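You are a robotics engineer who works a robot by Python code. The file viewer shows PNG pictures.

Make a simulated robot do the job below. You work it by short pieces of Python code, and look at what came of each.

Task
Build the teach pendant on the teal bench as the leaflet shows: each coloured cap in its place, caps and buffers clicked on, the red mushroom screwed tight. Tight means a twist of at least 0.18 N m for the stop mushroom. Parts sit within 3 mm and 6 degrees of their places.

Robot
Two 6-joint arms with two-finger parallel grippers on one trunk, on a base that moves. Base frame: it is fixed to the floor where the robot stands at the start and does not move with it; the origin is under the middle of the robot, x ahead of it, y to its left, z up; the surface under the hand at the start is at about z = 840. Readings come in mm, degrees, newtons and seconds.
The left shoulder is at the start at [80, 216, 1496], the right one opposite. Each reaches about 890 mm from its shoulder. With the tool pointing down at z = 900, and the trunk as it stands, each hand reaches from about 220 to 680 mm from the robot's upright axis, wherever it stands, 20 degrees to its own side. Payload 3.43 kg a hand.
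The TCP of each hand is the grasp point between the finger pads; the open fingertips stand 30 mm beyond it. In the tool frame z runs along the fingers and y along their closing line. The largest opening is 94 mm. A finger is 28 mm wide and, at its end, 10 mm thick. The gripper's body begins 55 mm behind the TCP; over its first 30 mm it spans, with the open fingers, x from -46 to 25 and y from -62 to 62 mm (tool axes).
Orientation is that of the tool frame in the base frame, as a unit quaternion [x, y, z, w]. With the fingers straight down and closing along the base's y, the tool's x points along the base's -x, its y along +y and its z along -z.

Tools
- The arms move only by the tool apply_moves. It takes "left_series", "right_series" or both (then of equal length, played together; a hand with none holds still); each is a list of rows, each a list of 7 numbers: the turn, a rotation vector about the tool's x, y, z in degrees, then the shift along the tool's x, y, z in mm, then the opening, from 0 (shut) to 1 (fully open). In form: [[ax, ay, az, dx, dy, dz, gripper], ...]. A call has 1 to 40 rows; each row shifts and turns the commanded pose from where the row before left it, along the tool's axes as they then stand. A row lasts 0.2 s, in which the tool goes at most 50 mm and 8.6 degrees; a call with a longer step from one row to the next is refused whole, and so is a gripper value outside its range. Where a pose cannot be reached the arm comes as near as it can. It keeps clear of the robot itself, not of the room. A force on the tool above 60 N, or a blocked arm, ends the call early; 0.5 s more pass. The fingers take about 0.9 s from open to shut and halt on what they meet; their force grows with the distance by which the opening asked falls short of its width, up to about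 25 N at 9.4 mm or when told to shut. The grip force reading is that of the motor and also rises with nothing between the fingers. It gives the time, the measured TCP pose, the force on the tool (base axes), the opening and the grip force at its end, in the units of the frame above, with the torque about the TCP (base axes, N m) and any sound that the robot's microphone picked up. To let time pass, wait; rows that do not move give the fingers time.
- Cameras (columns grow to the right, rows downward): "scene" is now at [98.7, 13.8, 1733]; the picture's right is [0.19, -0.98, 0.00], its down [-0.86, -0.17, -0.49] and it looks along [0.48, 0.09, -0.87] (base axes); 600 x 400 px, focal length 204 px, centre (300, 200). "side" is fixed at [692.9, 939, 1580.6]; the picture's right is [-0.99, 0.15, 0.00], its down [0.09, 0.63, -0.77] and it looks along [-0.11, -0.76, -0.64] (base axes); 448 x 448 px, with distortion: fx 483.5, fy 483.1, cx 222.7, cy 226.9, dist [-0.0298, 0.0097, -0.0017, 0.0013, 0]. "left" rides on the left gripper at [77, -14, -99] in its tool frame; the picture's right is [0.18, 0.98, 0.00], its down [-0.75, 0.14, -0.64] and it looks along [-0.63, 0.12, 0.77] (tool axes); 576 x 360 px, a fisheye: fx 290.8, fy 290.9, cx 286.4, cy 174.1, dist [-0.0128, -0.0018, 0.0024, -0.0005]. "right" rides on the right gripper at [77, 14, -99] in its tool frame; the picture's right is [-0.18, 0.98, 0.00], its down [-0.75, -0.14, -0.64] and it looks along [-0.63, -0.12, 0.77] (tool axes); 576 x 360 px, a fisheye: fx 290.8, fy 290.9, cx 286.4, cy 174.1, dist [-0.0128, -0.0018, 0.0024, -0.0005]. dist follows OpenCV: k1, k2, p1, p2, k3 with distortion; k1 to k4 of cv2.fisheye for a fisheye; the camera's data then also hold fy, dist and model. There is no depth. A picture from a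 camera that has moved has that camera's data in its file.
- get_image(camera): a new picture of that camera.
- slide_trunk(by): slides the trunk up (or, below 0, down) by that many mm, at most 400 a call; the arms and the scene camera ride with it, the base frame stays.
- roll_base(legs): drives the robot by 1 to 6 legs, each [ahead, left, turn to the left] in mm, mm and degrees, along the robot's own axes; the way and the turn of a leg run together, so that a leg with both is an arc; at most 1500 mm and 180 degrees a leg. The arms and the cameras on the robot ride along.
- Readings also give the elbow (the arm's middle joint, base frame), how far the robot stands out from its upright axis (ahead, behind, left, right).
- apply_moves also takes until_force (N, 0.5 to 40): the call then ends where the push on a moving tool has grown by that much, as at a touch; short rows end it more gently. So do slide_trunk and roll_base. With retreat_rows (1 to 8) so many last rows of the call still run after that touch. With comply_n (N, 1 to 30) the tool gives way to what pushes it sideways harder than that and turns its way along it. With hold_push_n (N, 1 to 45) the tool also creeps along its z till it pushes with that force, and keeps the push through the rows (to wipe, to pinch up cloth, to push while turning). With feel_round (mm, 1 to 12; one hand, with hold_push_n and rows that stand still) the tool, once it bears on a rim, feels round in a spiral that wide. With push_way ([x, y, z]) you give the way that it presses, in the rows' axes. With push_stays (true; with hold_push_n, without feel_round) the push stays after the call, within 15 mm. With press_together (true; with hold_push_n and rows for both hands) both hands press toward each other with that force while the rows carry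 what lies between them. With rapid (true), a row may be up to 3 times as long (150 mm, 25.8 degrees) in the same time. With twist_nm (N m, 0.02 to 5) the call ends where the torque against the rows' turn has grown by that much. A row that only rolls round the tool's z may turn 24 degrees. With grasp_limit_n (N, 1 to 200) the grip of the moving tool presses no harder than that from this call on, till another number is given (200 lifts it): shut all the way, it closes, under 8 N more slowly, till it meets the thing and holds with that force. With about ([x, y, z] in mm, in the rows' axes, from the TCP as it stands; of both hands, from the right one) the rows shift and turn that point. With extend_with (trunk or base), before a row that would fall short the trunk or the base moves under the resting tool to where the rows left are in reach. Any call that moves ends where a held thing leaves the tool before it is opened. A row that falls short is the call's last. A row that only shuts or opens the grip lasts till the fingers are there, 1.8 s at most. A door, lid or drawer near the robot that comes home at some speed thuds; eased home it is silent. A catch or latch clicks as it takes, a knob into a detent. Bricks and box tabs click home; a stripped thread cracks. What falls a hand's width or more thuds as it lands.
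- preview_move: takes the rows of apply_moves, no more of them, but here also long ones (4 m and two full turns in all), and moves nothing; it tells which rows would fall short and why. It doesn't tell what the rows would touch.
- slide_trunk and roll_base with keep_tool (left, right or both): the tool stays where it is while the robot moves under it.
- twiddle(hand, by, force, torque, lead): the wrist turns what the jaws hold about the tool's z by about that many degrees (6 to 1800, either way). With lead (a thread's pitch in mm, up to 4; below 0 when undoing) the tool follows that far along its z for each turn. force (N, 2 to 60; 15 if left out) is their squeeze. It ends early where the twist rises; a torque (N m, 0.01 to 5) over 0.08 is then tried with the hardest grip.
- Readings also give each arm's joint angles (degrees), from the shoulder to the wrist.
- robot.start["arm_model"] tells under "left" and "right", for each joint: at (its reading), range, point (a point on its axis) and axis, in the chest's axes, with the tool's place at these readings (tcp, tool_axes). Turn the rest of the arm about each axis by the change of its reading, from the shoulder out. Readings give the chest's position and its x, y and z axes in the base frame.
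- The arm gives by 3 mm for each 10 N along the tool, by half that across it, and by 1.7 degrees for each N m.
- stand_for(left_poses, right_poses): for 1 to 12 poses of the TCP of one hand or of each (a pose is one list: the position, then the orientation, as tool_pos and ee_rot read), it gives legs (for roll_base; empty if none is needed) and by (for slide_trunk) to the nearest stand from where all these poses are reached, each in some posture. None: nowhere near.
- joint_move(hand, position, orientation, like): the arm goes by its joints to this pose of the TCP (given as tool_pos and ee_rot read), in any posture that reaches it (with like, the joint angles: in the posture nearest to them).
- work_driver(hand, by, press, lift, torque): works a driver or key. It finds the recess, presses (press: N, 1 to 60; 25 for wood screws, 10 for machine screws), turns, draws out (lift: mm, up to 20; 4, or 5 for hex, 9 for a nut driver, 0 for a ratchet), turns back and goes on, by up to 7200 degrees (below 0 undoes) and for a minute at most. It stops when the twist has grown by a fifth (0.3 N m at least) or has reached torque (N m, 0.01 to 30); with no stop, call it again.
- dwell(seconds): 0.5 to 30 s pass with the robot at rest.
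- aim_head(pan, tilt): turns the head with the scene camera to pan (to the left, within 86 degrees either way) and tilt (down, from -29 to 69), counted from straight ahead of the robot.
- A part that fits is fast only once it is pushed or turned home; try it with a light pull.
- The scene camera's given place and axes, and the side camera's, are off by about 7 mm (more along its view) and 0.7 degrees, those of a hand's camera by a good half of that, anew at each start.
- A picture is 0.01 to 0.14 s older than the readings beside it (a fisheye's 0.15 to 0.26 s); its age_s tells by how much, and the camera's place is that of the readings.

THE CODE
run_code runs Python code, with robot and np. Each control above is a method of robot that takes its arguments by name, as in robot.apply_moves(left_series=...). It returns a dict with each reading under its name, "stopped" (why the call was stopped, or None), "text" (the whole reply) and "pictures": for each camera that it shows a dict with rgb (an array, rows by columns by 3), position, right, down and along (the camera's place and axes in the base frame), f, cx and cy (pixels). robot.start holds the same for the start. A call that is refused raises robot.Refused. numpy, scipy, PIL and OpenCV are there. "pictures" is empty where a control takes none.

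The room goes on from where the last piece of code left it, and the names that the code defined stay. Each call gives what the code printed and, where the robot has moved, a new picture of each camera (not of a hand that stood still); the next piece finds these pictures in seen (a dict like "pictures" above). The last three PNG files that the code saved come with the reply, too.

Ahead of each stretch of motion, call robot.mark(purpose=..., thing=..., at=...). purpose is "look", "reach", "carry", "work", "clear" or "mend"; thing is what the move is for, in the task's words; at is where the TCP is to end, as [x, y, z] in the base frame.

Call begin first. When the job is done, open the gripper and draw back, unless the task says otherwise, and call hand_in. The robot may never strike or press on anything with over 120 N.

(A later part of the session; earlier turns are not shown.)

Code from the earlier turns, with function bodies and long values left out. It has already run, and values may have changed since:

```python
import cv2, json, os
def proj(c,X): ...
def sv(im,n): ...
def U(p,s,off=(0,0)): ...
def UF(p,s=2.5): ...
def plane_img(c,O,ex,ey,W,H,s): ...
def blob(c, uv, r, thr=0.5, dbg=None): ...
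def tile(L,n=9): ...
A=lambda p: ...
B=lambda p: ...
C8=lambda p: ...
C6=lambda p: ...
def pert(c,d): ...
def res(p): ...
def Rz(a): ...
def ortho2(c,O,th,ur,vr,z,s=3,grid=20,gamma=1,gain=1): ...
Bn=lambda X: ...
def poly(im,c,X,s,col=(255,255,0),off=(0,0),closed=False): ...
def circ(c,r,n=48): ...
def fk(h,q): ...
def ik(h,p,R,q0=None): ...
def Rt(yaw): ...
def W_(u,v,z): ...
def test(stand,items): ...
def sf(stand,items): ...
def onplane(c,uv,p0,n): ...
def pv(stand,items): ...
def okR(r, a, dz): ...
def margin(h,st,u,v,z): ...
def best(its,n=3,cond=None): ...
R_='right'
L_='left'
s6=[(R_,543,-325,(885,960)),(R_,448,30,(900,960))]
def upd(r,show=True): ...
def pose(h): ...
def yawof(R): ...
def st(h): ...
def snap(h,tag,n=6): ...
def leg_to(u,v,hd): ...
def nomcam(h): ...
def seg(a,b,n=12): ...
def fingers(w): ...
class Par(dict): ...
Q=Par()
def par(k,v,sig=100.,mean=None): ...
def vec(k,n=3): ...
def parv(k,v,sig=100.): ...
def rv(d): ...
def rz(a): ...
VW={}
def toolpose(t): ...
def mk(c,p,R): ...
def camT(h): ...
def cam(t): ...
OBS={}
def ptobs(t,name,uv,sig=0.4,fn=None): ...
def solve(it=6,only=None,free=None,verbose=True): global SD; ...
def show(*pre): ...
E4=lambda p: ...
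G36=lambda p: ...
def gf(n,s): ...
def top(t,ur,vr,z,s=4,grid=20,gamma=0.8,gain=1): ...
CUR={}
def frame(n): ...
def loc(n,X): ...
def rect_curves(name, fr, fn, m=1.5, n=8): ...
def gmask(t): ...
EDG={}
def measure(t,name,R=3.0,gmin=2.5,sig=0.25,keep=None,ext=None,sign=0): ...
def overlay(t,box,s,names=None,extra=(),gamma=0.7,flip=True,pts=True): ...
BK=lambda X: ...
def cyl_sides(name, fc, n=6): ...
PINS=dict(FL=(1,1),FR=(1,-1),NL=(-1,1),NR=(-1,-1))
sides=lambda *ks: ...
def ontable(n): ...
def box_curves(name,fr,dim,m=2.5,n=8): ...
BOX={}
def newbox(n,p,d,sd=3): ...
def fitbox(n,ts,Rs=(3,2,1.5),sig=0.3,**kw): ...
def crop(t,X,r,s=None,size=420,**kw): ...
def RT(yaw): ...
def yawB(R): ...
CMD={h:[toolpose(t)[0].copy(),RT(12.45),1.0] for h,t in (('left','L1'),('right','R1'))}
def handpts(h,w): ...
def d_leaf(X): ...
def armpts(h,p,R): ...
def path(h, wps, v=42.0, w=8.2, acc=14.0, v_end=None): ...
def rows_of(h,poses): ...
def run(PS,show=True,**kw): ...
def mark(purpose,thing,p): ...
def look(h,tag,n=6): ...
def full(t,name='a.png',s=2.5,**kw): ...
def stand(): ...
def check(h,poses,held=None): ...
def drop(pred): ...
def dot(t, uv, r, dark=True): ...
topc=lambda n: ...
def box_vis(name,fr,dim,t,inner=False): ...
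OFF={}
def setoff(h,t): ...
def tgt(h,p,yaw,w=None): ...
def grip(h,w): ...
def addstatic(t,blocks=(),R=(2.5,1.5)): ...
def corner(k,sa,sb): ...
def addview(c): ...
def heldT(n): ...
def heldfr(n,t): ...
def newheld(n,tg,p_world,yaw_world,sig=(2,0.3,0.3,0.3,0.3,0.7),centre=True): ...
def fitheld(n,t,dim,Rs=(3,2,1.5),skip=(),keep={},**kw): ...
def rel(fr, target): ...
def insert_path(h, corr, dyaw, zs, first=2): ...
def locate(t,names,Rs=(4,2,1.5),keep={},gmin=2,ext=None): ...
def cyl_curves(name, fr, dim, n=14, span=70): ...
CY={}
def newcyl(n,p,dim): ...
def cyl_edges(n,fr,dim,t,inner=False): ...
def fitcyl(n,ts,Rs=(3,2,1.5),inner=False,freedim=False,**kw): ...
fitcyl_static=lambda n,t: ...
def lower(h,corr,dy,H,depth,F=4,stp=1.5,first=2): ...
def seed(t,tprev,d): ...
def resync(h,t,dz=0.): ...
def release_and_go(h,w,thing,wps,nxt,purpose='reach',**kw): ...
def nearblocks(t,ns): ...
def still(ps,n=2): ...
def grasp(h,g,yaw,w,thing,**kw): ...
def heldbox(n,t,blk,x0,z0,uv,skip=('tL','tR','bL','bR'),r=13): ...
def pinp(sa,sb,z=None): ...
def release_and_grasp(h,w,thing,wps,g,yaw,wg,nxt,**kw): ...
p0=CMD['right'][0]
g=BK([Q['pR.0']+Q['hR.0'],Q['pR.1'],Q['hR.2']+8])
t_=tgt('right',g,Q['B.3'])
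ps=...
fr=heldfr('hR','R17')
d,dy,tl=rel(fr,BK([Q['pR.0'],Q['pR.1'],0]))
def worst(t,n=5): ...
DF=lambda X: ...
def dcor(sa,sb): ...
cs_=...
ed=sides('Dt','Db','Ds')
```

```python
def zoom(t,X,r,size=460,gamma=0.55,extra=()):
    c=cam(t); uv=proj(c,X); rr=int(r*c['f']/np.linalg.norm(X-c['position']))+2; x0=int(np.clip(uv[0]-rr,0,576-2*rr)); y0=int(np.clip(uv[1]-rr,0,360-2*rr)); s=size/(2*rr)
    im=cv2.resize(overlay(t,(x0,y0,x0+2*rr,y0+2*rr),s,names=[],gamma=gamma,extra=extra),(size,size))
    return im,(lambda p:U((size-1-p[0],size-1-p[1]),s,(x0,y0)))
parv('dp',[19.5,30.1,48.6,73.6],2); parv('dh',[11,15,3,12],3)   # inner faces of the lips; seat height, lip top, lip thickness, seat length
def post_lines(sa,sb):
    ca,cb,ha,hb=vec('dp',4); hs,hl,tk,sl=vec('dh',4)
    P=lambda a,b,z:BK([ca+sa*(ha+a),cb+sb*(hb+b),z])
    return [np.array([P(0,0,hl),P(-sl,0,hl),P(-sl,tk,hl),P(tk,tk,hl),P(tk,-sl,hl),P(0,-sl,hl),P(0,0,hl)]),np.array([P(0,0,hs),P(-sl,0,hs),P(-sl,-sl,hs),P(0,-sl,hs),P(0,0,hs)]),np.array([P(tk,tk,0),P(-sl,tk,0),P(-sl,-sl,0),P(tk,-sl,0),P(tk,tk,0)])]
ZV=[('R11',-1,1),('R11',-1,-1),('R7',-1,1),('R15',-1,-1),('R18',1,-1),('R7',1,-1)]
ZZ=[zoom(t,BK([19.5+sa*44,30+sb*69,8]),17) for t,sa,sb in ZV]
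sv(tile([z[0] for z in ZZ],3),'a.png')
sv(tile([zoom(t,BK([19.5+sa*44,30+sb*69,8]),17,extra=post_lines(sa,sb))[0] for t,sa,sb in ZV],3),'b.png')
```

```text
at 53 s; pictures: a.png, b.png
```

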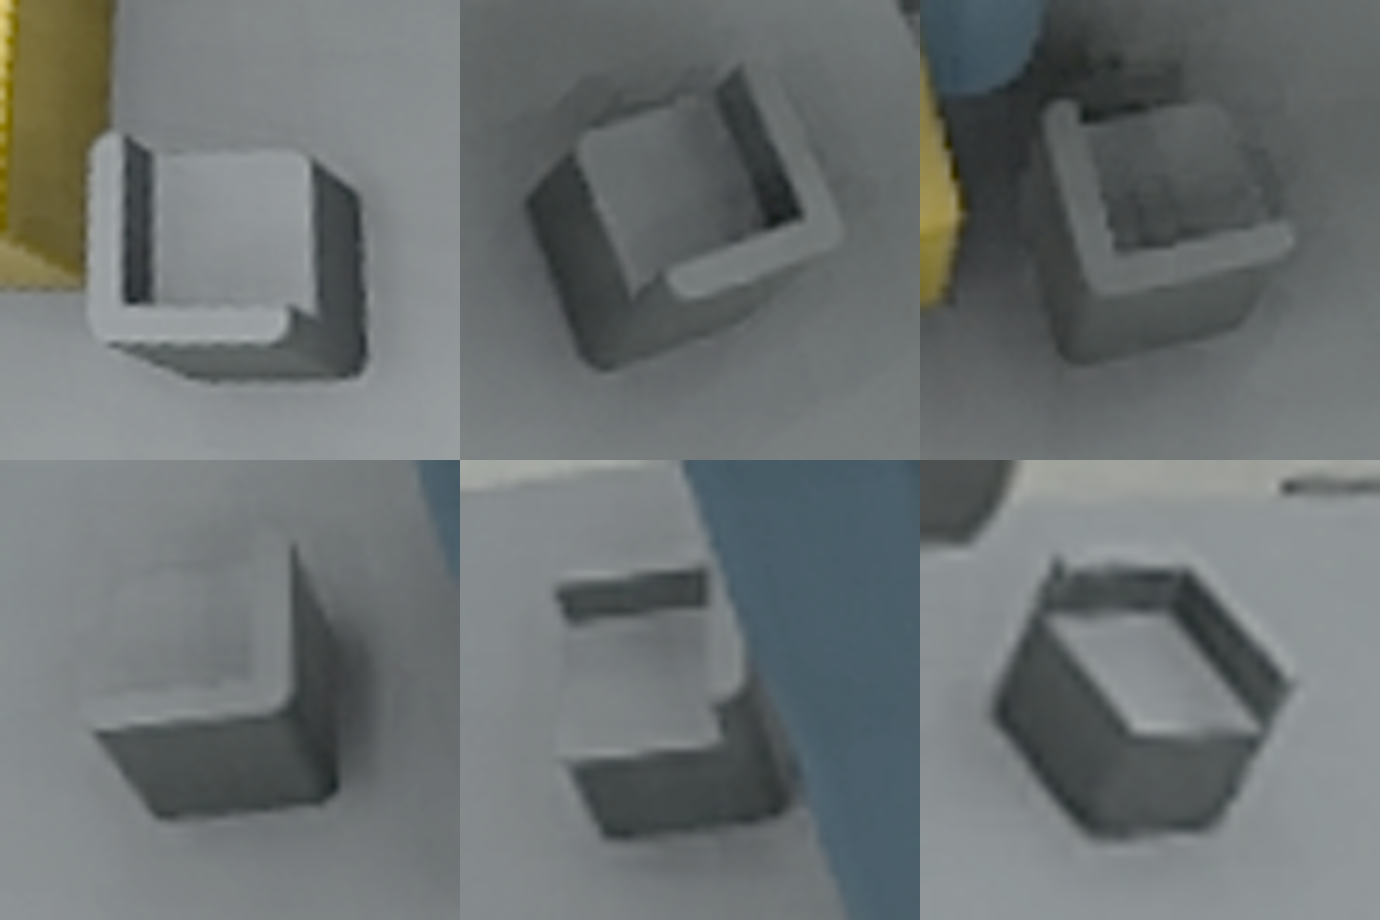

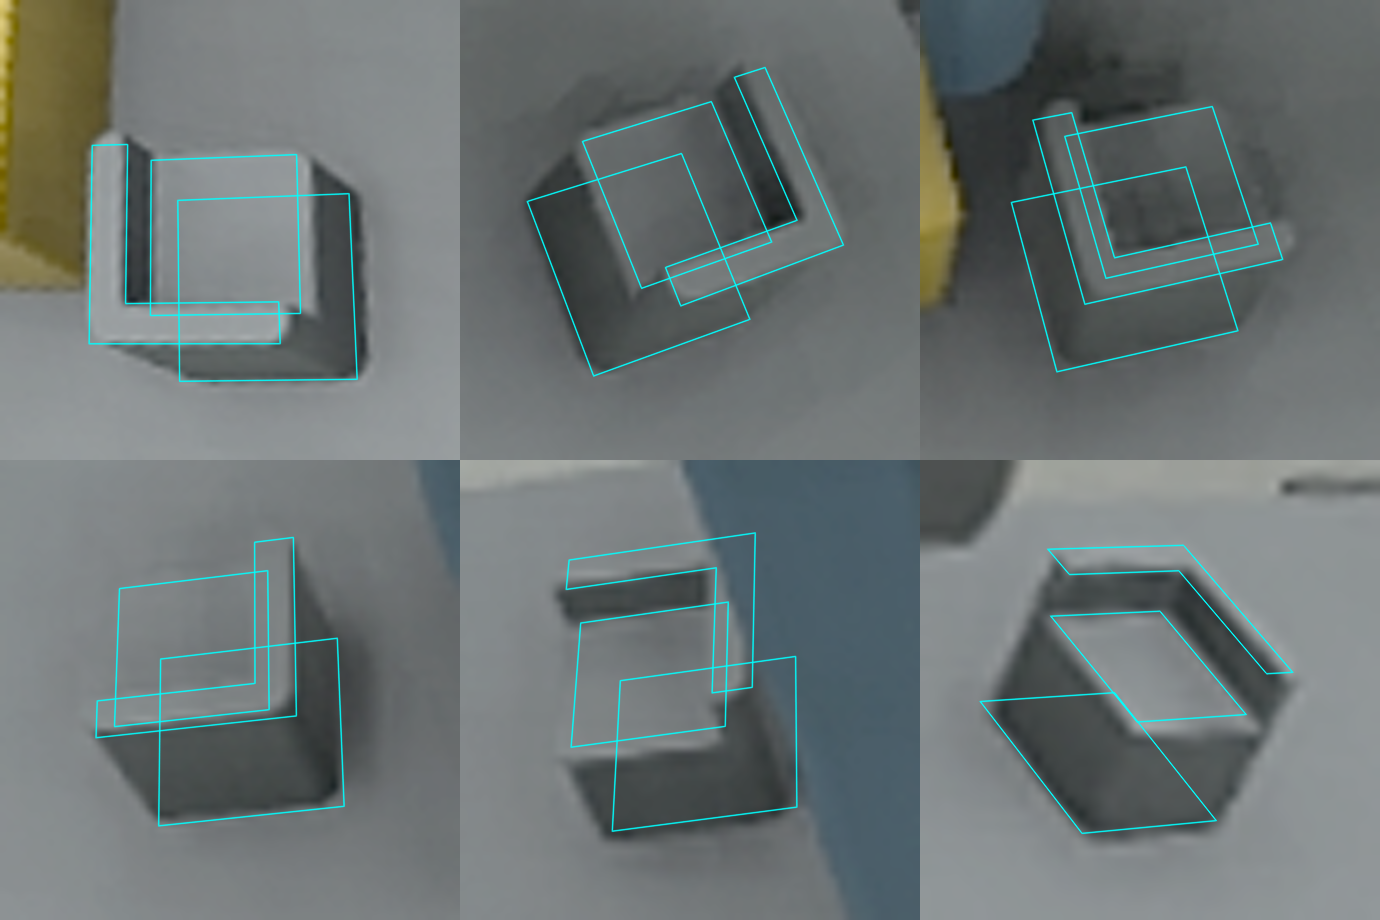

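```python
parv('dh',[11,15,3,12.8],2)
def post_curves():
    for k,(sa,sb) in PINS.items():
        def P(a,b,z,sa=sa,sb=sb):
            ca,cb,ha,hb=vec('dp',4); return BK([ca+sa*(ha+a),cb+sb*(hb+b),z])
        def mkf(fn,P=P): return lambda cp:(lambda A,B_:np.linspace(P(*A),P(*B_),5))(*fn(*vec('dh',4)))
        defs=dict(liA=lambda hs,hl,tk,sl:((0,-sl+2.5,hl),(0,-2.5,hl)), liB=lambda hs,hl,tk,sl:((-sl+2.5,0,hl),(-2.5,0,hl)),
                  siA=lambda hs,hl,tk,sl:((0,-sl+2.5,hs),(0,-3.5,hs)), siB=lambda hs,hl,tk,sl:((-sl+2.5,0,hs),(-3.5,0,hs)),
                  loA=lambda hs,hl,tk,sl:((tk,-sl+2.5,hl),(tk,0,hl)), loB=lambda hs,hl,tk,sl:((-sl+2.5,tk,hl),(0,tk,hl)),
                  boA=lambda hs,hl,tk,sl:((tk,-sl+2.5,0),(tk,0,0)), boB=lambda hs,hl,tk,sl:((-sl+2.5,tk,0),(0,tk,0)),
                  seA=lambda hs,hl,tk,sl:((-sl,-sl+2.5,hs),(-sl,-2,hs)), seB=lambda hs,hl,tk,sl:((-sl+2.5,-sl,hs),(-2,-sl,hs)),
                  beA=lambda hs,hl,tk,sl:((-sl,-sl+2.5,0),(-sl,0,0)), beB=lambda hs,hl,tk,sl:((-sl+2.5,-sl,0),(0,-sl,0)))
        for n,fn in defs.items(): CUR['po'+k+n]=mkf(fn)
post_curves()
def post_edges(t,k):
    sa,sb=PINS[k]; ca,cb,ha,hb=vec('dp',4); cp=cam(t)['position']; o=BK([ca+sa*(ha-5),cb+sb*(hb-5),0]); d=cp-o; out=[]
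    for ax,s,x in (('A',sa,d[0]),('B',sb,d[1])):
        if s*x>0.25*d[2]: out+=['lo'+ax,'bo'+ax]
        if s*x<-0.25*d[2]: out+=['se'+ax,'be'+ax,'li'+ax]+(['si'+ax] if s*x<-0.45*d[2] else [])
    return ['po'+k+e for e in out]
PV=[('R11','NL'),('R11','NR'),('R10','NL'),('R10','NR'),('R7','NL'),('R7','NR'),('R7','FR'),('R4','FR'),('R4','NR'),('R15','NR'),('R14','NR'),('R14','NL'),('R14','FL'),('R17','FL'),('R18','FR'),('R18','FL')]
for R in (2,1.3):
    for t,k in PV:
        for e in post_edges(t,k): measure(t,e,R,gmin=3)
    solve(3)
show('dp','dh')
# seated blocks
def seated(n,pk,dim):
    parv(n,[0,0,-6.5],[.5,.5,3]); fr=lambda X:BK(np.asarray(X,float)+vec(n)+np.array([Q[pk+'.0'],Q[pk+'.1'],0])); box_curves(n,fr,dim); return fr
sY=seated('sY','pY','Ybd'); sB=seated('sB','pB','Bbd'); sW=seated('sW','pW','Wbd')
for R in (3,1.5):
    for t,es in (('R10',['sYtF','sYtL','sYtR','sYtN']),('R11',['sYtF','sYtL','sYtR','sYtN']),('R14',['sYtR','sBtF','sBtL','sBtR','sBtN']),('R17',['sBtF','sBtL','sBtR','sBtN','sWtF','sWtR']),('R18',['sBtF','sBtL','sBtR','sBtN','sWtF','sWtR'])):
        for e in es: measure(t,e,R,gmin=4)
    solve(3)
show('sY','Ybd','sB','Bbd','sW','Wbd','B','pY','pR','pW')
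print('tops over the plate',Q['sY.2']+Q['Ybd.2'],Q['sB.2']+Q['Bbd.2'],Q['sW.2']+Q['Wbd.2'])
sv(tile([zoom(t,BK([19.5+sa*44,30+sb*69,8]),17,extra=post_lines(sa,sb))[0] for t,sa,sb in ZV],3),'a.png')
sv(overlay('R11',(400,0,520,150),6),'b.png')
```

```text
cost 652.7 n 359 last step 0.019
cost 653.1 n 359 last step 0.004
dp.0=19.29(0.95) dp.1=29.89(0.08) dp.2=48.93(0.10) dp.3=74.14(0.12)
dh.0=10.65(0.05) dh.1=15.41(0.06) dh.2=2.23(0.10) dh.3=13.24(0.05)
cost 701.8 n 368 last step 0.098
cost 698.2 n 368 last step 0.142
sY.0=-0.08(0.17) sY.1=0.12(0.22) sY.2=-7.10(0.32)
Ybd.0=24.74(0.08) Ybd.1=7.86(0.03) Ybd.2=23.60(0.29)
sB.0=-0.18(0.16) sB.1=-0.40(0.21) sB.2=-7.17(0.33)
Bbd.0=15.81(0.05) Bbd.1=29.79(0.08) Bbd.2=16.75(0.22)
sW.0=0.17(0.35) sW.1=0.03(0.29) sW.2=-5.76(1.31)
Wbd.0=12.69(0.05) Wbd.1=12.71(0.05) Wbd.2=25.73(0.13)
B.0=507.20(1.10) B.1=37.55(0.31) B.2=859.39(0.49) B.3=0.09(0.06)
pY.0=1.29(0.95) pY.1=121.96(0.19) pY.2=25.59(0.10) pY.3=8.45(0.11)
pR.0=37.00(0.95) pR.1=-88.08(0.13) pR.2=13.59(0.04) pR.3=17.55(0.05)
pW.0=-22.76(0.95) pW.1=-88.03(0.14) pW.2=13.58(0.04) pW.3=13.54(0.05)
tops over the plate 16.49680562605423 9.583579767091788 19.97440924574127
at 53 s; pictures: a.png, b.png
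```

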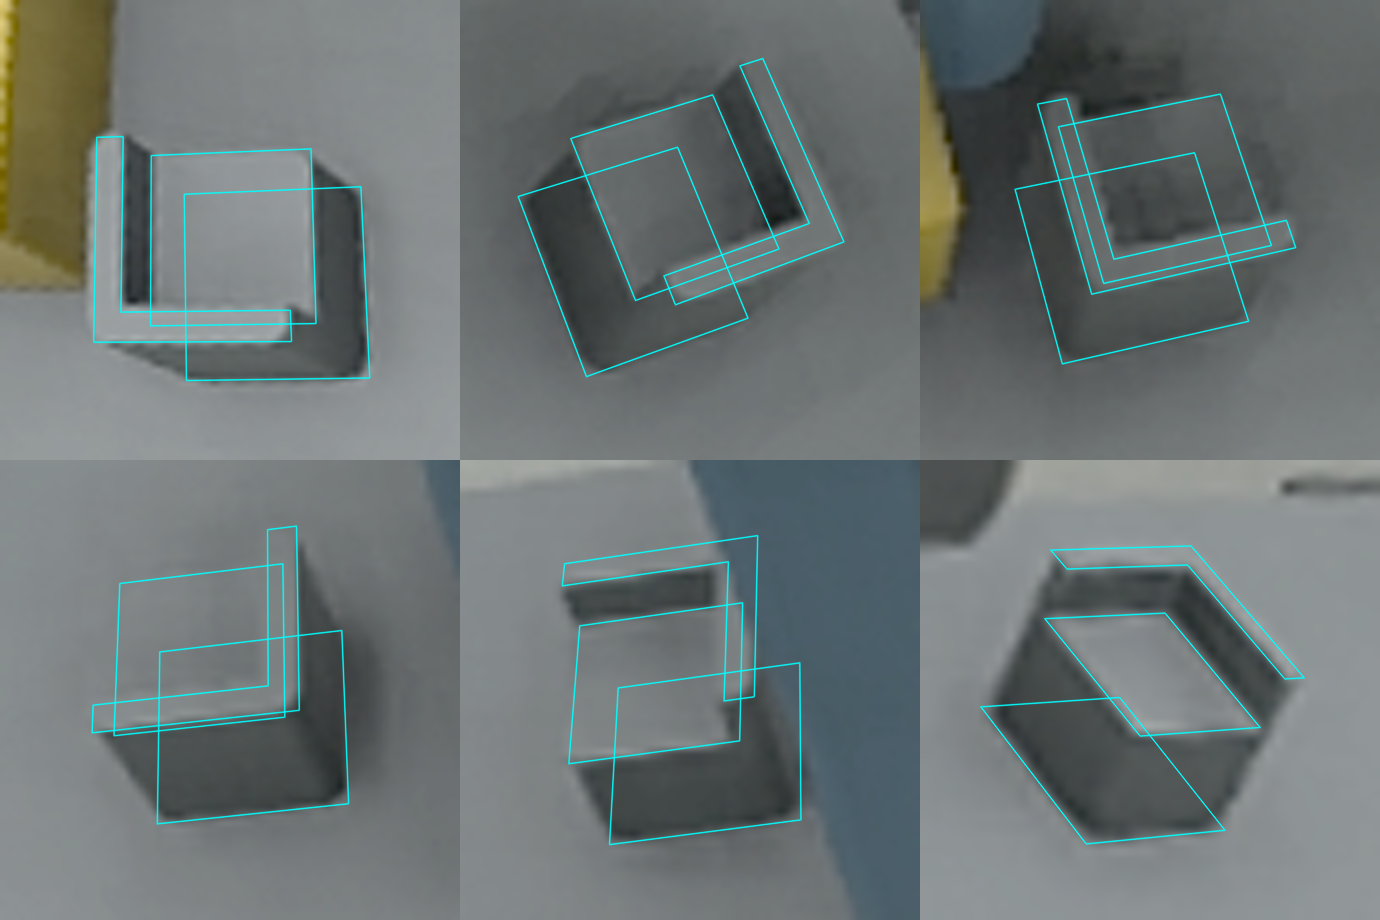

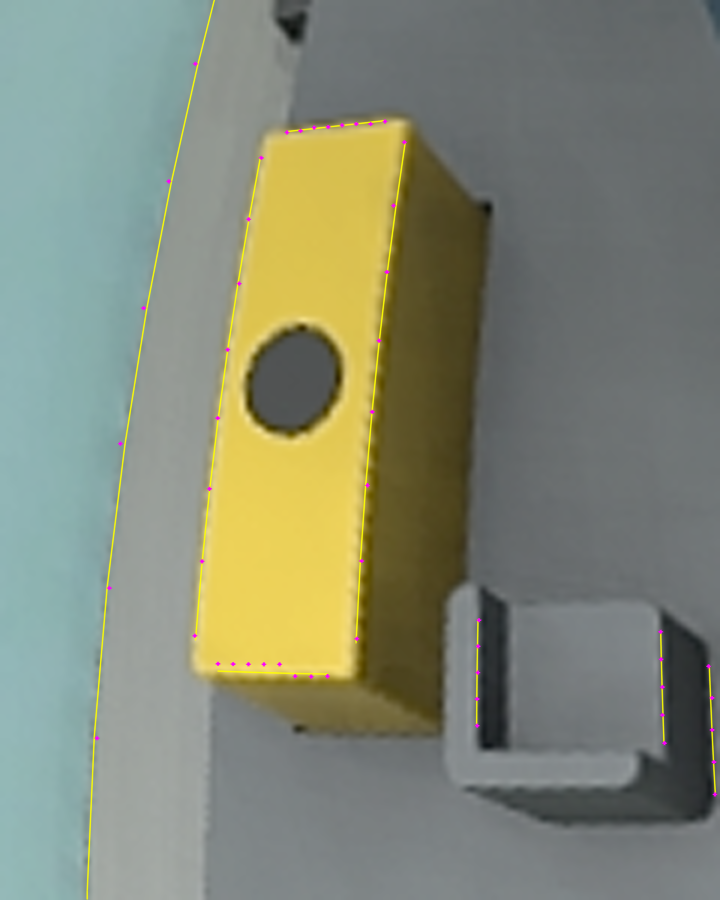

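```python
drop(lambda k:k[1]=='sYtN')
sD=[(R_,618,290,(888,948)),(R_,526,-20,(903,948)),(L_,618,464,(888,948)),(L_,526,154,(903,948))]
sS=[(L_,705,303,(878,940)),(L_,442,37,(890,945))]
G=np.meshgrid(np.arange(60,330,10.),np.arange(-120,260,10.),np.arange(-30,41,2.5),np.arange(1400,1501,10.),indexing='ij')
for hz in (1450,): 
    print(best(sD,3,G[3]==hz)); print(best(sD+sS,3,G[3]==hz)); print(best(sD+sS+s6,3,G[3]==hz))
print(best(sD+sS+s6,3)); print(best(sD+s6,3))
s6b=[(R_,543,-315,(885,950)),(R_,448,40,(900,950))]
print(best(sD+s6b,3)); print(stand())
newbox('Sb',[705.7,303.5,0],[10,98,17.5])
fitbox('Sb',['L0','R1','L1'],(3,2,1.5)); solve(3); show('Sb','Sbd')
sv(np.vstack([overlay('L0',(180,135,350,180),8),overlay('R1',(460,65,576,125),1360/116)]),'a.png')
```

```text
[([160.0, 70.0, 27.5, 1450.0], 43), ([160.0, 90.0, 25.0, 1450.0], 43), ([150.0, 80.0, 27.5, 1450.0], 43)]
[([130.0, 250.0, -15.0, 1450.0], 31), ([140.0, 250.0, -17.5, 1450.0], 30), ([150.0, 230.0, -17.5, 1450.0], 30)]
[([160.0, 170.0, -12.5, 1450.0], 20), ([160.0, 200.0, -15.0, 1450.0], 20), ([150.0, 190.0, -12.5, 1450.0], 20)]
[([160.0, 240.0, -20.0, 1460.0], 28), ([150.0, 240.0, -17.5, 1460.0], 28), ([160.0, 250.0, -20.0, 1460.0], 28)]
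[([180.0, 240.0, -5.0, 1490.0], 66), ([200.0, 250.0, -10.0, 1490.0], 66), ([190.0, 240.0, -7.5, 1490.0], 65)]
[([180.0, 240.0, -5.0, 1490.0], 66), ([200.0, 250.0, -10.0, 1490.0], 66), ([190.0, 240.0, -7.5, 1490.0], 65)]
(np.float64(174.4254178823355), np.float64(-77.95763975758013), 12.5, np.float64(1451.2))
cost 687.8 n 374 last step 0.009
Sb.0=706.10(0.72) Sb.1=303.94(0.54) Sb.2=0.12(0.10)
Sbd.0=9.62(0.12) Sbd.1=97.61(0.20) Sbd.2=17.30(0.35)
at 53 s; pictures: a.png
```

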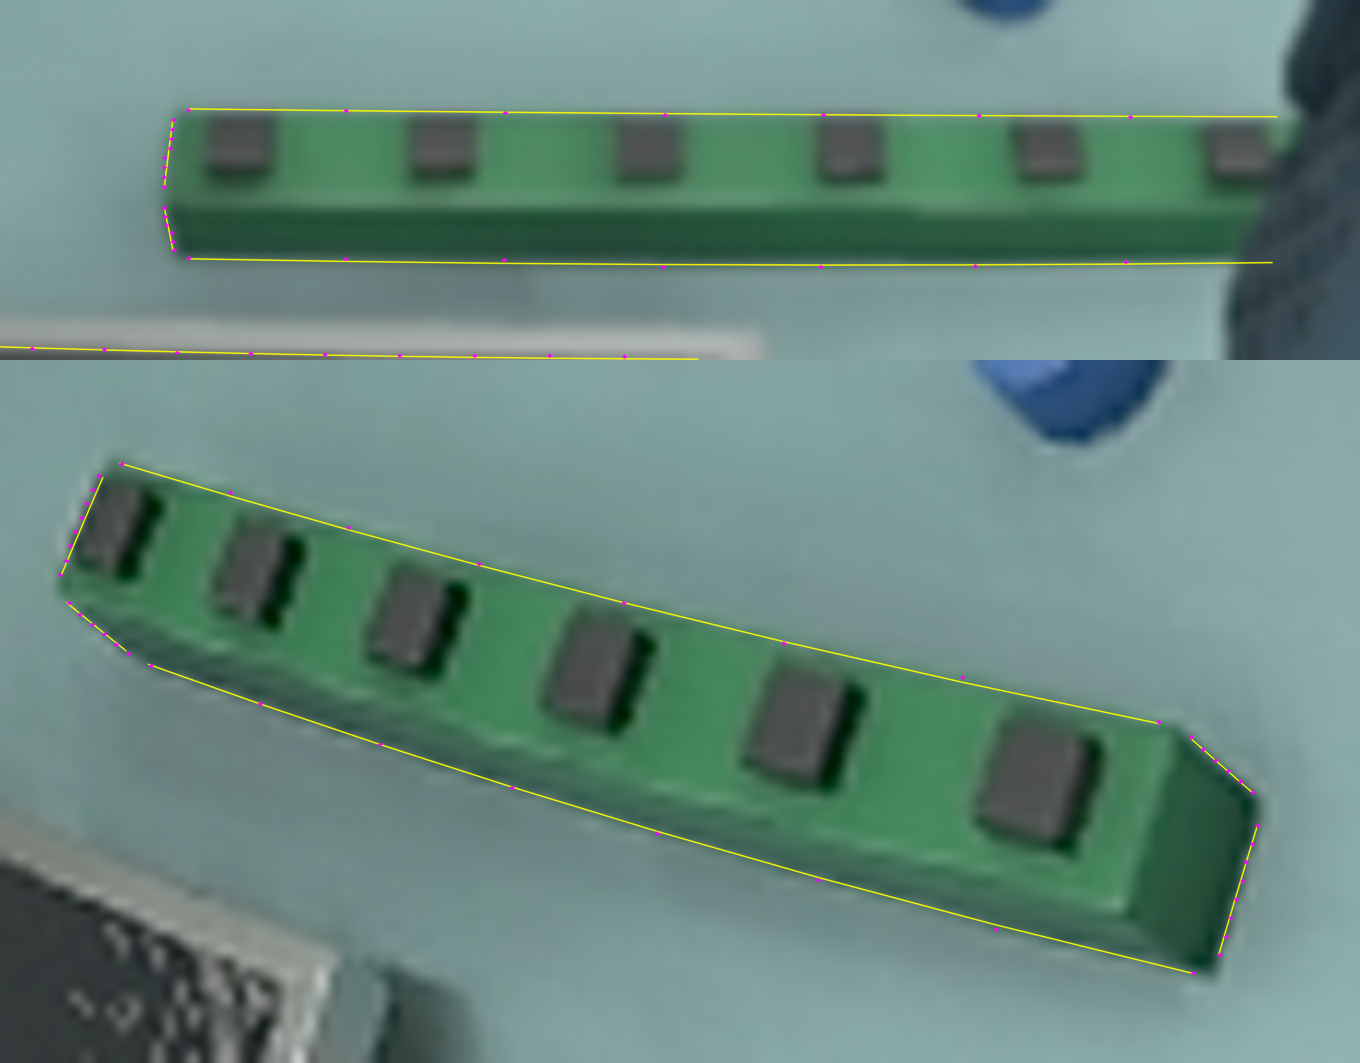

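```python
resync('right','R18',0); CMD['left'][0]=toolpose('L1')[0].copy(); OFF['left']=np.zeros(4)
p0=CMD['right'][0].copy()
mark('clear','red block',p0); run({'right':[grip('right',42)]},show=False)
psR=path('right',[(p0[0],p0[1],p0[2]+26,0,42),(p0[0]+8,p0[1]-30,946,12,50),(590,-200,950,62,72)],acc=10)
b=BOX['Sb']([0,0,0])
psL=path('left',[(610,400,985,-25,70),(690,320,935,-80,38),(b[0],b[1],910,-90+Q['Sb.2'],36)],acc=12)
print(len(psR),check('right',psR),len(psL),check('left',psL))
mark('reach','key strip',psL[-1][0])
r=run({'right':psR,'left':still(psL)})
look('left','L2'); look('right','R19'); full('L2','a.png',names=box_vis('Sb',BOX['Sb'],'Sbd','L2')+sides('Ds')); full('R19','b.png',names=sides('pS','out'))
```

```text
12 {'leaf': 109, 'wallR': 193, 'wallF': 319, 'other': 259, 'tipz': 872, 'arm': 29} 16 {'leaf': 176, 'wallR': 680, 'wallF': 217, 'other': 210, 'tipz': 880, 'arm': -1}
stopped: None | t 57.9
right uvz [ 590.8 -200.7  950.5] yaw 62.27 zax [-0.15 -0.2 ] F [ 0.4 -0.6 -0.3] T [ 0.01 -0.    0.03] w 72.3 gf 0.2 q [-1.4, -7.6, 0.0, 116.5, -0.2, -109.0, -48.4]
   meas-cmd [ 0.8 -0.7  0.5] chest z 1451.2
left uvz [706.7 302.1 908.7] yaw -90.01 zax [-0.25 -0.06] F [-0.9  0.6 -0.8] T [ 0.01 -0.01 -0.01] w 36.3 gf 0.1 q [4.5, 28.7, 0.0, 61.4, 0.0, -90.3, -107.0]
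   meas-cmd [ 0.6 -1.8 -1.3] chest z 1451.2
{'left_mean force': [0.04, 0.52, -0.18], 'right_mean force': [-0.17, -0.15, -0.03], "left joints allow a turn about the tool's z of": [60.0, -280.0], "right joints allow a turn about the tool's z of": [220.0, -120.0]}
at 58 s; pictures: scene, right, left, side, a.png, b.png
```

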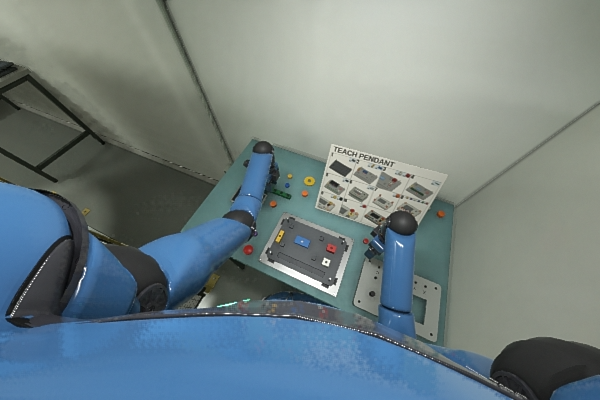

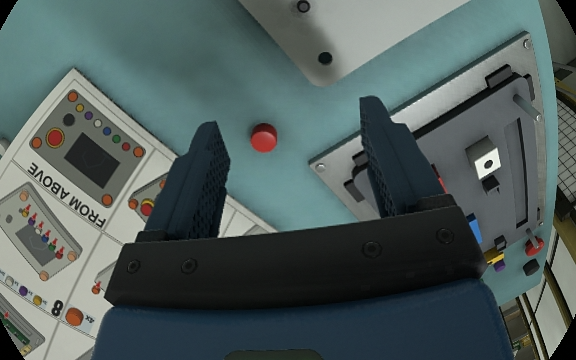

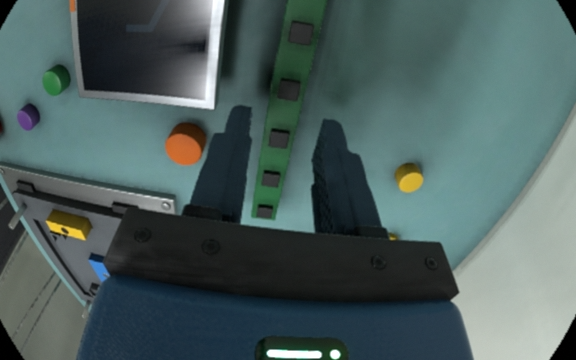

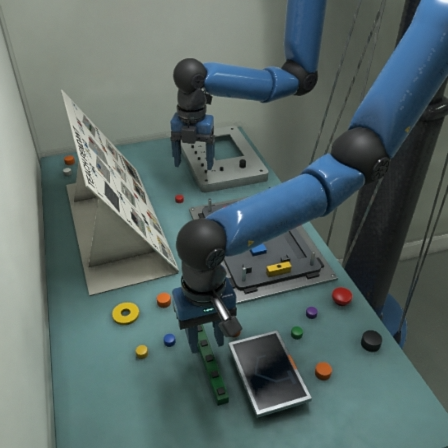

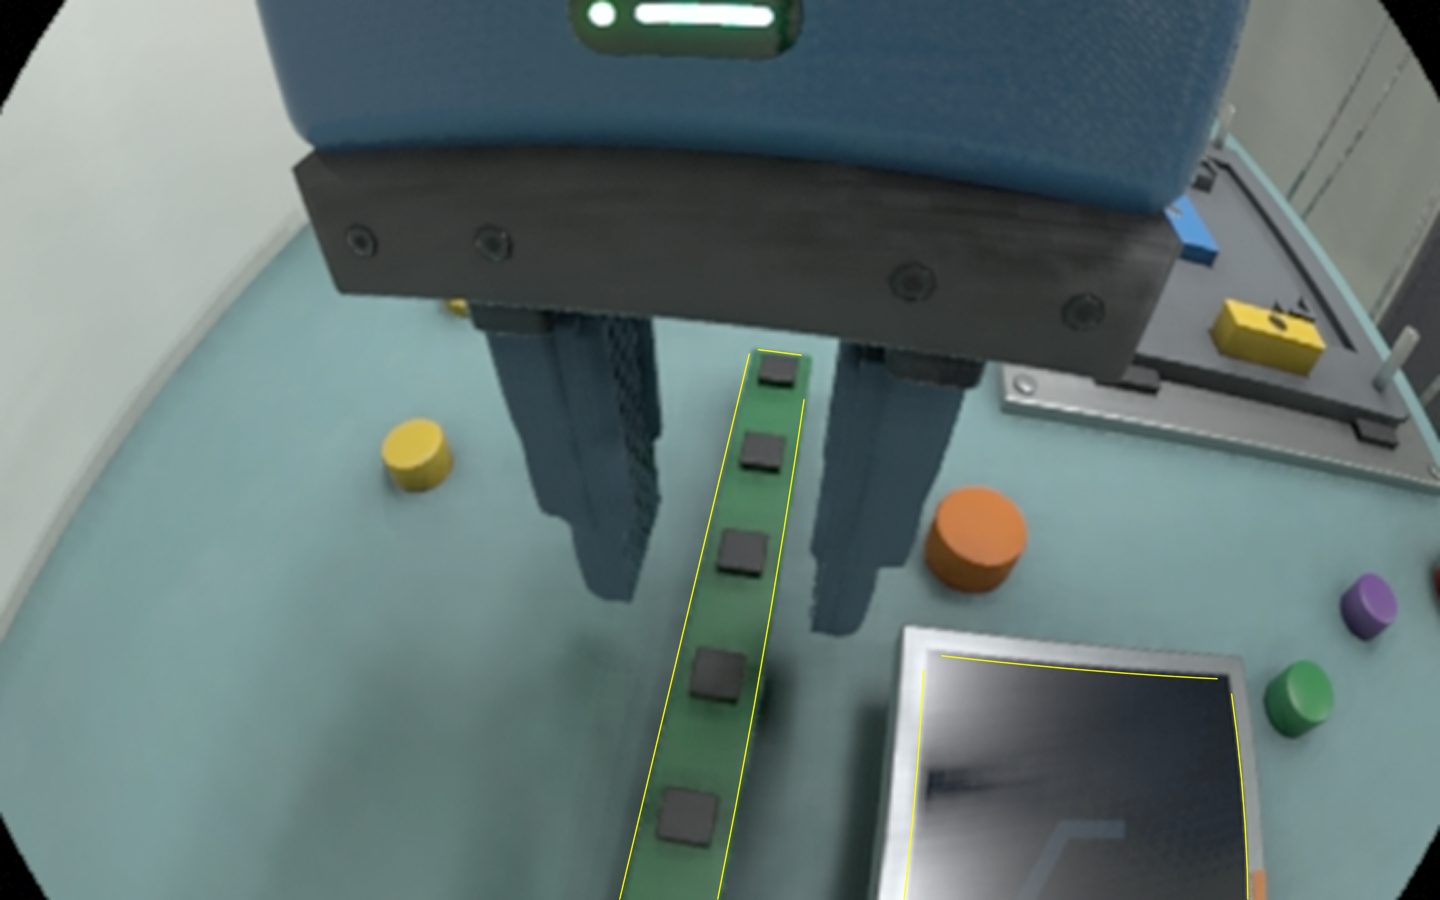

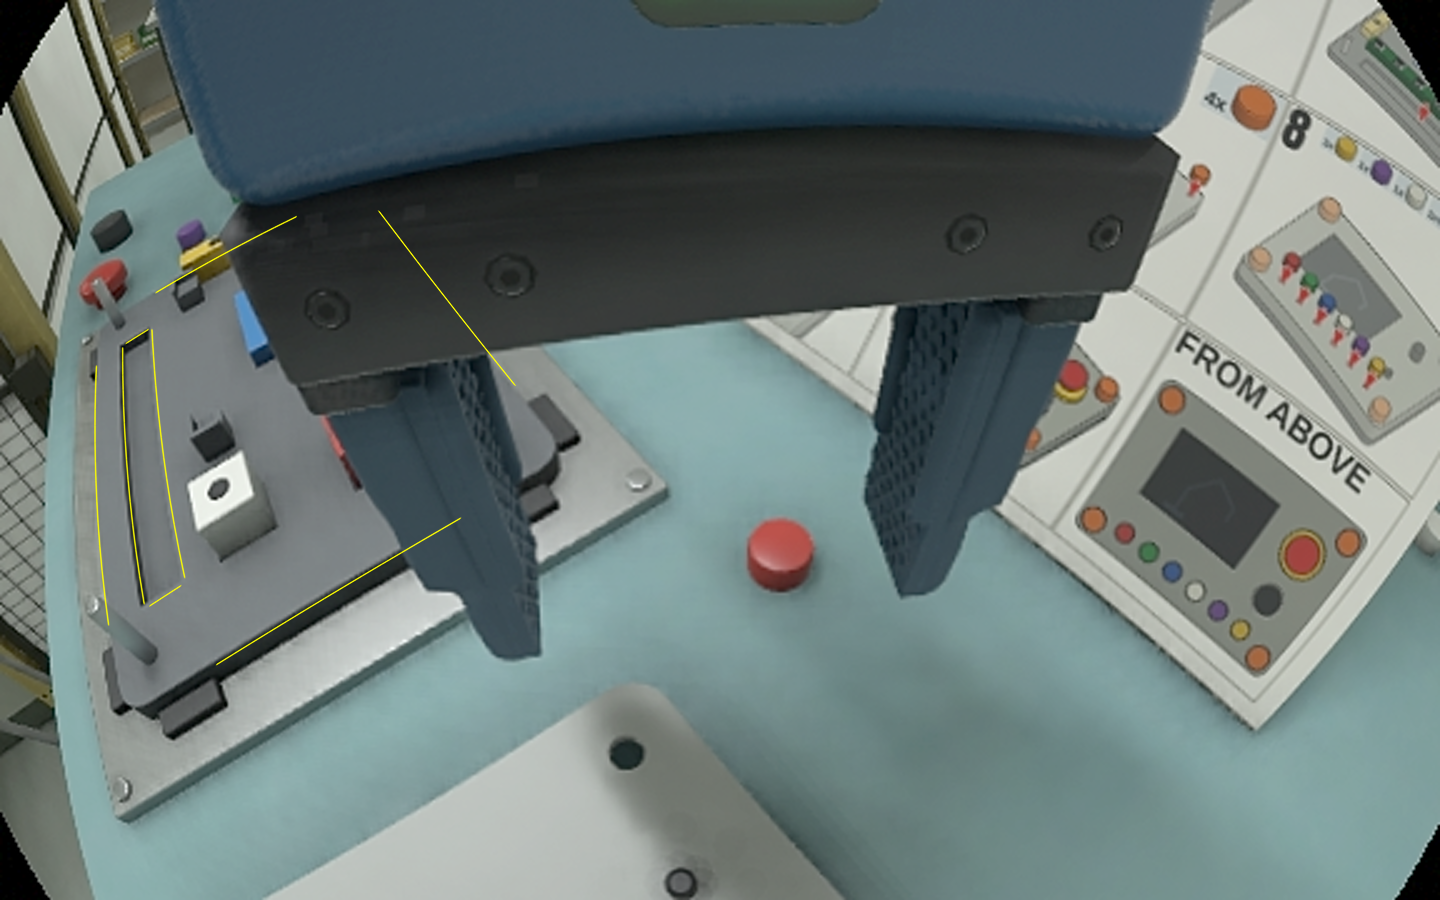

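```python
old=dict(Cy='ycap',Cb='bcap',Cg='gcap',Cp='pcap',O1='o1',O2='o2',O3='o3')
for n,o in old.items(): newcyl(n,vec(o),'capd' if n[0]=='C' else 'bufd')
# keep the far blob marks, tied to the cylinder models
for n,o in list(old.items())+[('O4','o4')]:
    drop(lambda k:k[1]==o and k[0] in('R4','L0','L1','R0','R1'))
    OBS[('tie',o)]=(lambda n,o:lambda:(vec(o)-CY[n][0]([0,0,Q[CY[n][1]+'.1']/2]))/0.5)(n,o)
drop(lambda k:k==('same','o1'))
CV=dict(Cy=['L0','L1','R1','R0'],Cb=['L0','L1','R1','R0'],Cg=['L0','R4','R7'],Cp=['R4','R7','R10'],O1=['L1','R0'],O2=['L0','L1','R1','R10','R11'],O3=['L0'])
for n,ts in CV.items(): fitcyl(n,ts,Rs=(2.5,1.5),gmin=3)
ptobs('L2','scrFL',UF((1024,384)),0.4)
locate('L2',['DsR','DsF','DsN','SbtR','SbtF','SbtN'],Rs=(4,2.5))
locate('L2',['DsR','DsF','DsN','SbtR','SbtF','SbtN']+[e for n in('Cy','O2','Cg','Cp') for e in cyl_edges(n,*CY[n],'L2')]+['sYtL','sYtN','sYtF'],Rs=(3,2))
drop(lambda k:k==('L2','SbtN')); measure('L2','SbbN',2)
ptobs('R19','scrFR',UF((637,479)),0.4); locate('R19',['pSF','pSN','pSR','pSL','outR','pinNR+','pinNR-','CrcT','CrcB','sWtF','sWtR','sWtL','sWtN'],Rs=(3,2,1.5))
solve(5); show('heleft','heright','Sb','Sbd','D','Dsc','dL2','capd','bufd','tz','B',*old); worst('L2'); worst('R19')
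p,R=toolpose('L2'); print(R.T@(BOX['Sb']([0,0,0])-p),yawB(R),setoff('left','L2'))
full('L2','a.png')
```

```text
cost 928.1 n 400 last step 0.021
heleft.0=4.60(0.43) heleft.1=-0.01(0.17) heleft.2=-4.95(0.43) heleft.3=-0.16(0.05) heleft.4=0.13(0.06) heleft.5=0.14(0.06)
heright.0=0.16(0.41) heright.1=-1.28(0.14) heright.2=-0.77(0.42) heright.3=0.27(0.03) heright.4=0.03(0.03) heright.5=-0.16(0.05)
Sb.0=705.30(0.50) Sb.1=303.74(0.46) Sb.2=0.13(0.08)
Sbd.0=9.77(0.07) Sbd.1=97.35(0.17) Sbd.2=17.43(0.20)
D.0=617.53(0.52) D.1=376.72(0.50) D.2=857.52(0.51) D.3=0.00(0.08)
Dsc.0=41.70(0.07) Dsc.1=66.79(0.12)
dL2.0=-0.13(0.51) dL2.1=0.53(0.54) dL2.2=1.11(0.31) dL2.3=0.01(0.06) dL2.4=-0.04(0.05) dL2.5=-0.01(0.05)
capd.0=10.78(0.03) capd.1=11.55(0.09)
bufd.0=13.66(0.04) bufd.1=14.96(0.12)
tz=839.86(0.46)
B.0=506.75(1.04) B.1=37.57(0.28) B.2=859.57(0.46) B.3=0.08(0.05)
Cy.0=815.80(0.53) Cy.1=261.41(0.46)
Cb.0=761.74(0.50) Cb.1=250.39(0.44)
Cg.0=529.95(0.50) Cg.1=306.00(0.44)
Cp.0=482.31(0.50) Cp.1=269.94(0.42)
O1.0=750.96(0.49) O1.1=152.43(0.40)
O2.0=641.05(0.47) O2.1=262.76(0.41)
O3.0=520.93(0.58) O3.1=397.72(0.55)
[(0.83, 'CycS-'), (0.72, 'O2cS-'), (0.69, 'CycS+'), (0.6, 'SbbN'), (0.48, 'SbtF')]
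[(0.46, 'scrFR'), (0.35, 'pSR'), (0.31, 'pSL'), (0.27, 'CrcT'), (0.19, 'pinNR-')]
[ 0.82176949 -0.31180015 70.39325895] -89.99238510148668 [-0.21113214 -0.95713361  0.25360597 -0.10829153]
at 58 s; pictures: a.png
```

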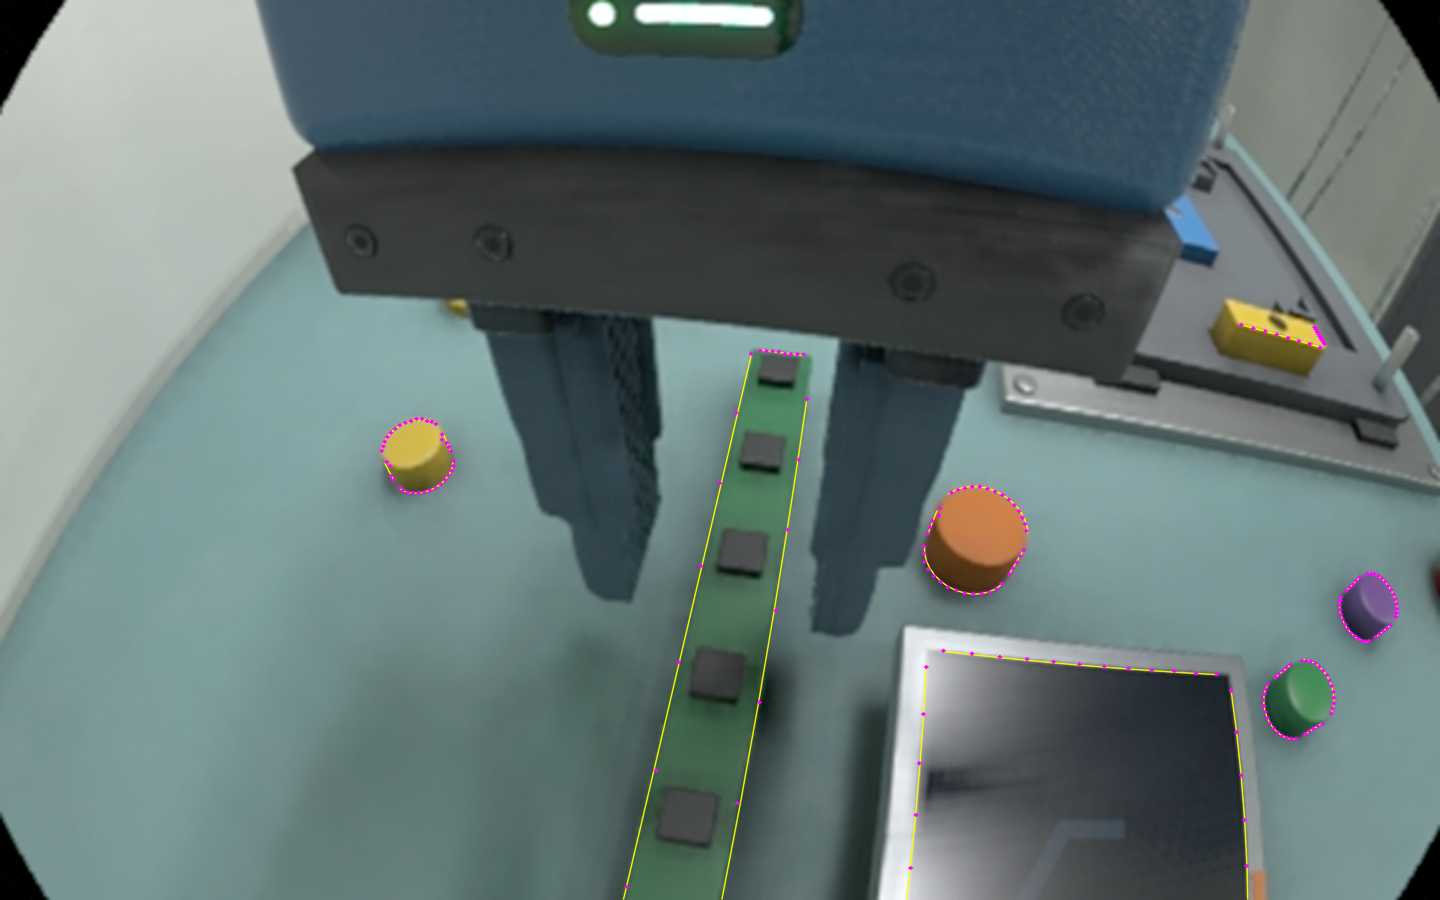

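```python
r=grasp('left',BOX['Sb']([0,0,39]),-90+Q['Sb.2'],31,'key strip')
look('left','L3')
locate('L3',['DsR','DsF','DsN']+[e for n in('Cy','O2','Cg','Cp') for e in cyl_edges(n,*CY[n],'L3')[:2]],Rs=(4,2.5,1.5))
full('L3','a.png',names=[k[1] for k in EDG if k[0]=='L3']+box_vis('Sb',BOX['Sb'],'Sbd','L3'))
```

```text
4 {'leaf': 176, 'wallR': 681, 'wallF': 217, 'other': 342, 'tipz': 849, 'arm': 39}
stopped: None | t 59.8
left uvz [705.5 305.9 877.4] yaw -89.52 zax [-0.17 -0.15] F [-0.7  0.7 -0.3] T [ 0.03 -0.01 -0.04] w 19.2 gf 24.6 q [4.8, 29.9, 0.0, 53.5, 0.0, -83.7, -106.7]
   meas-cmd [-0.1  1.2 -1.2] chest z 1451.3
{'left_mean force': [0.33, -0.23, 0.16], 'right_mean force': [-0.18, -0.22, -0.18], "left joints allow a turn about the tool's z of": [60.0, -280.0]}
at 60 s; pictures: scene, left, side, a.png
```

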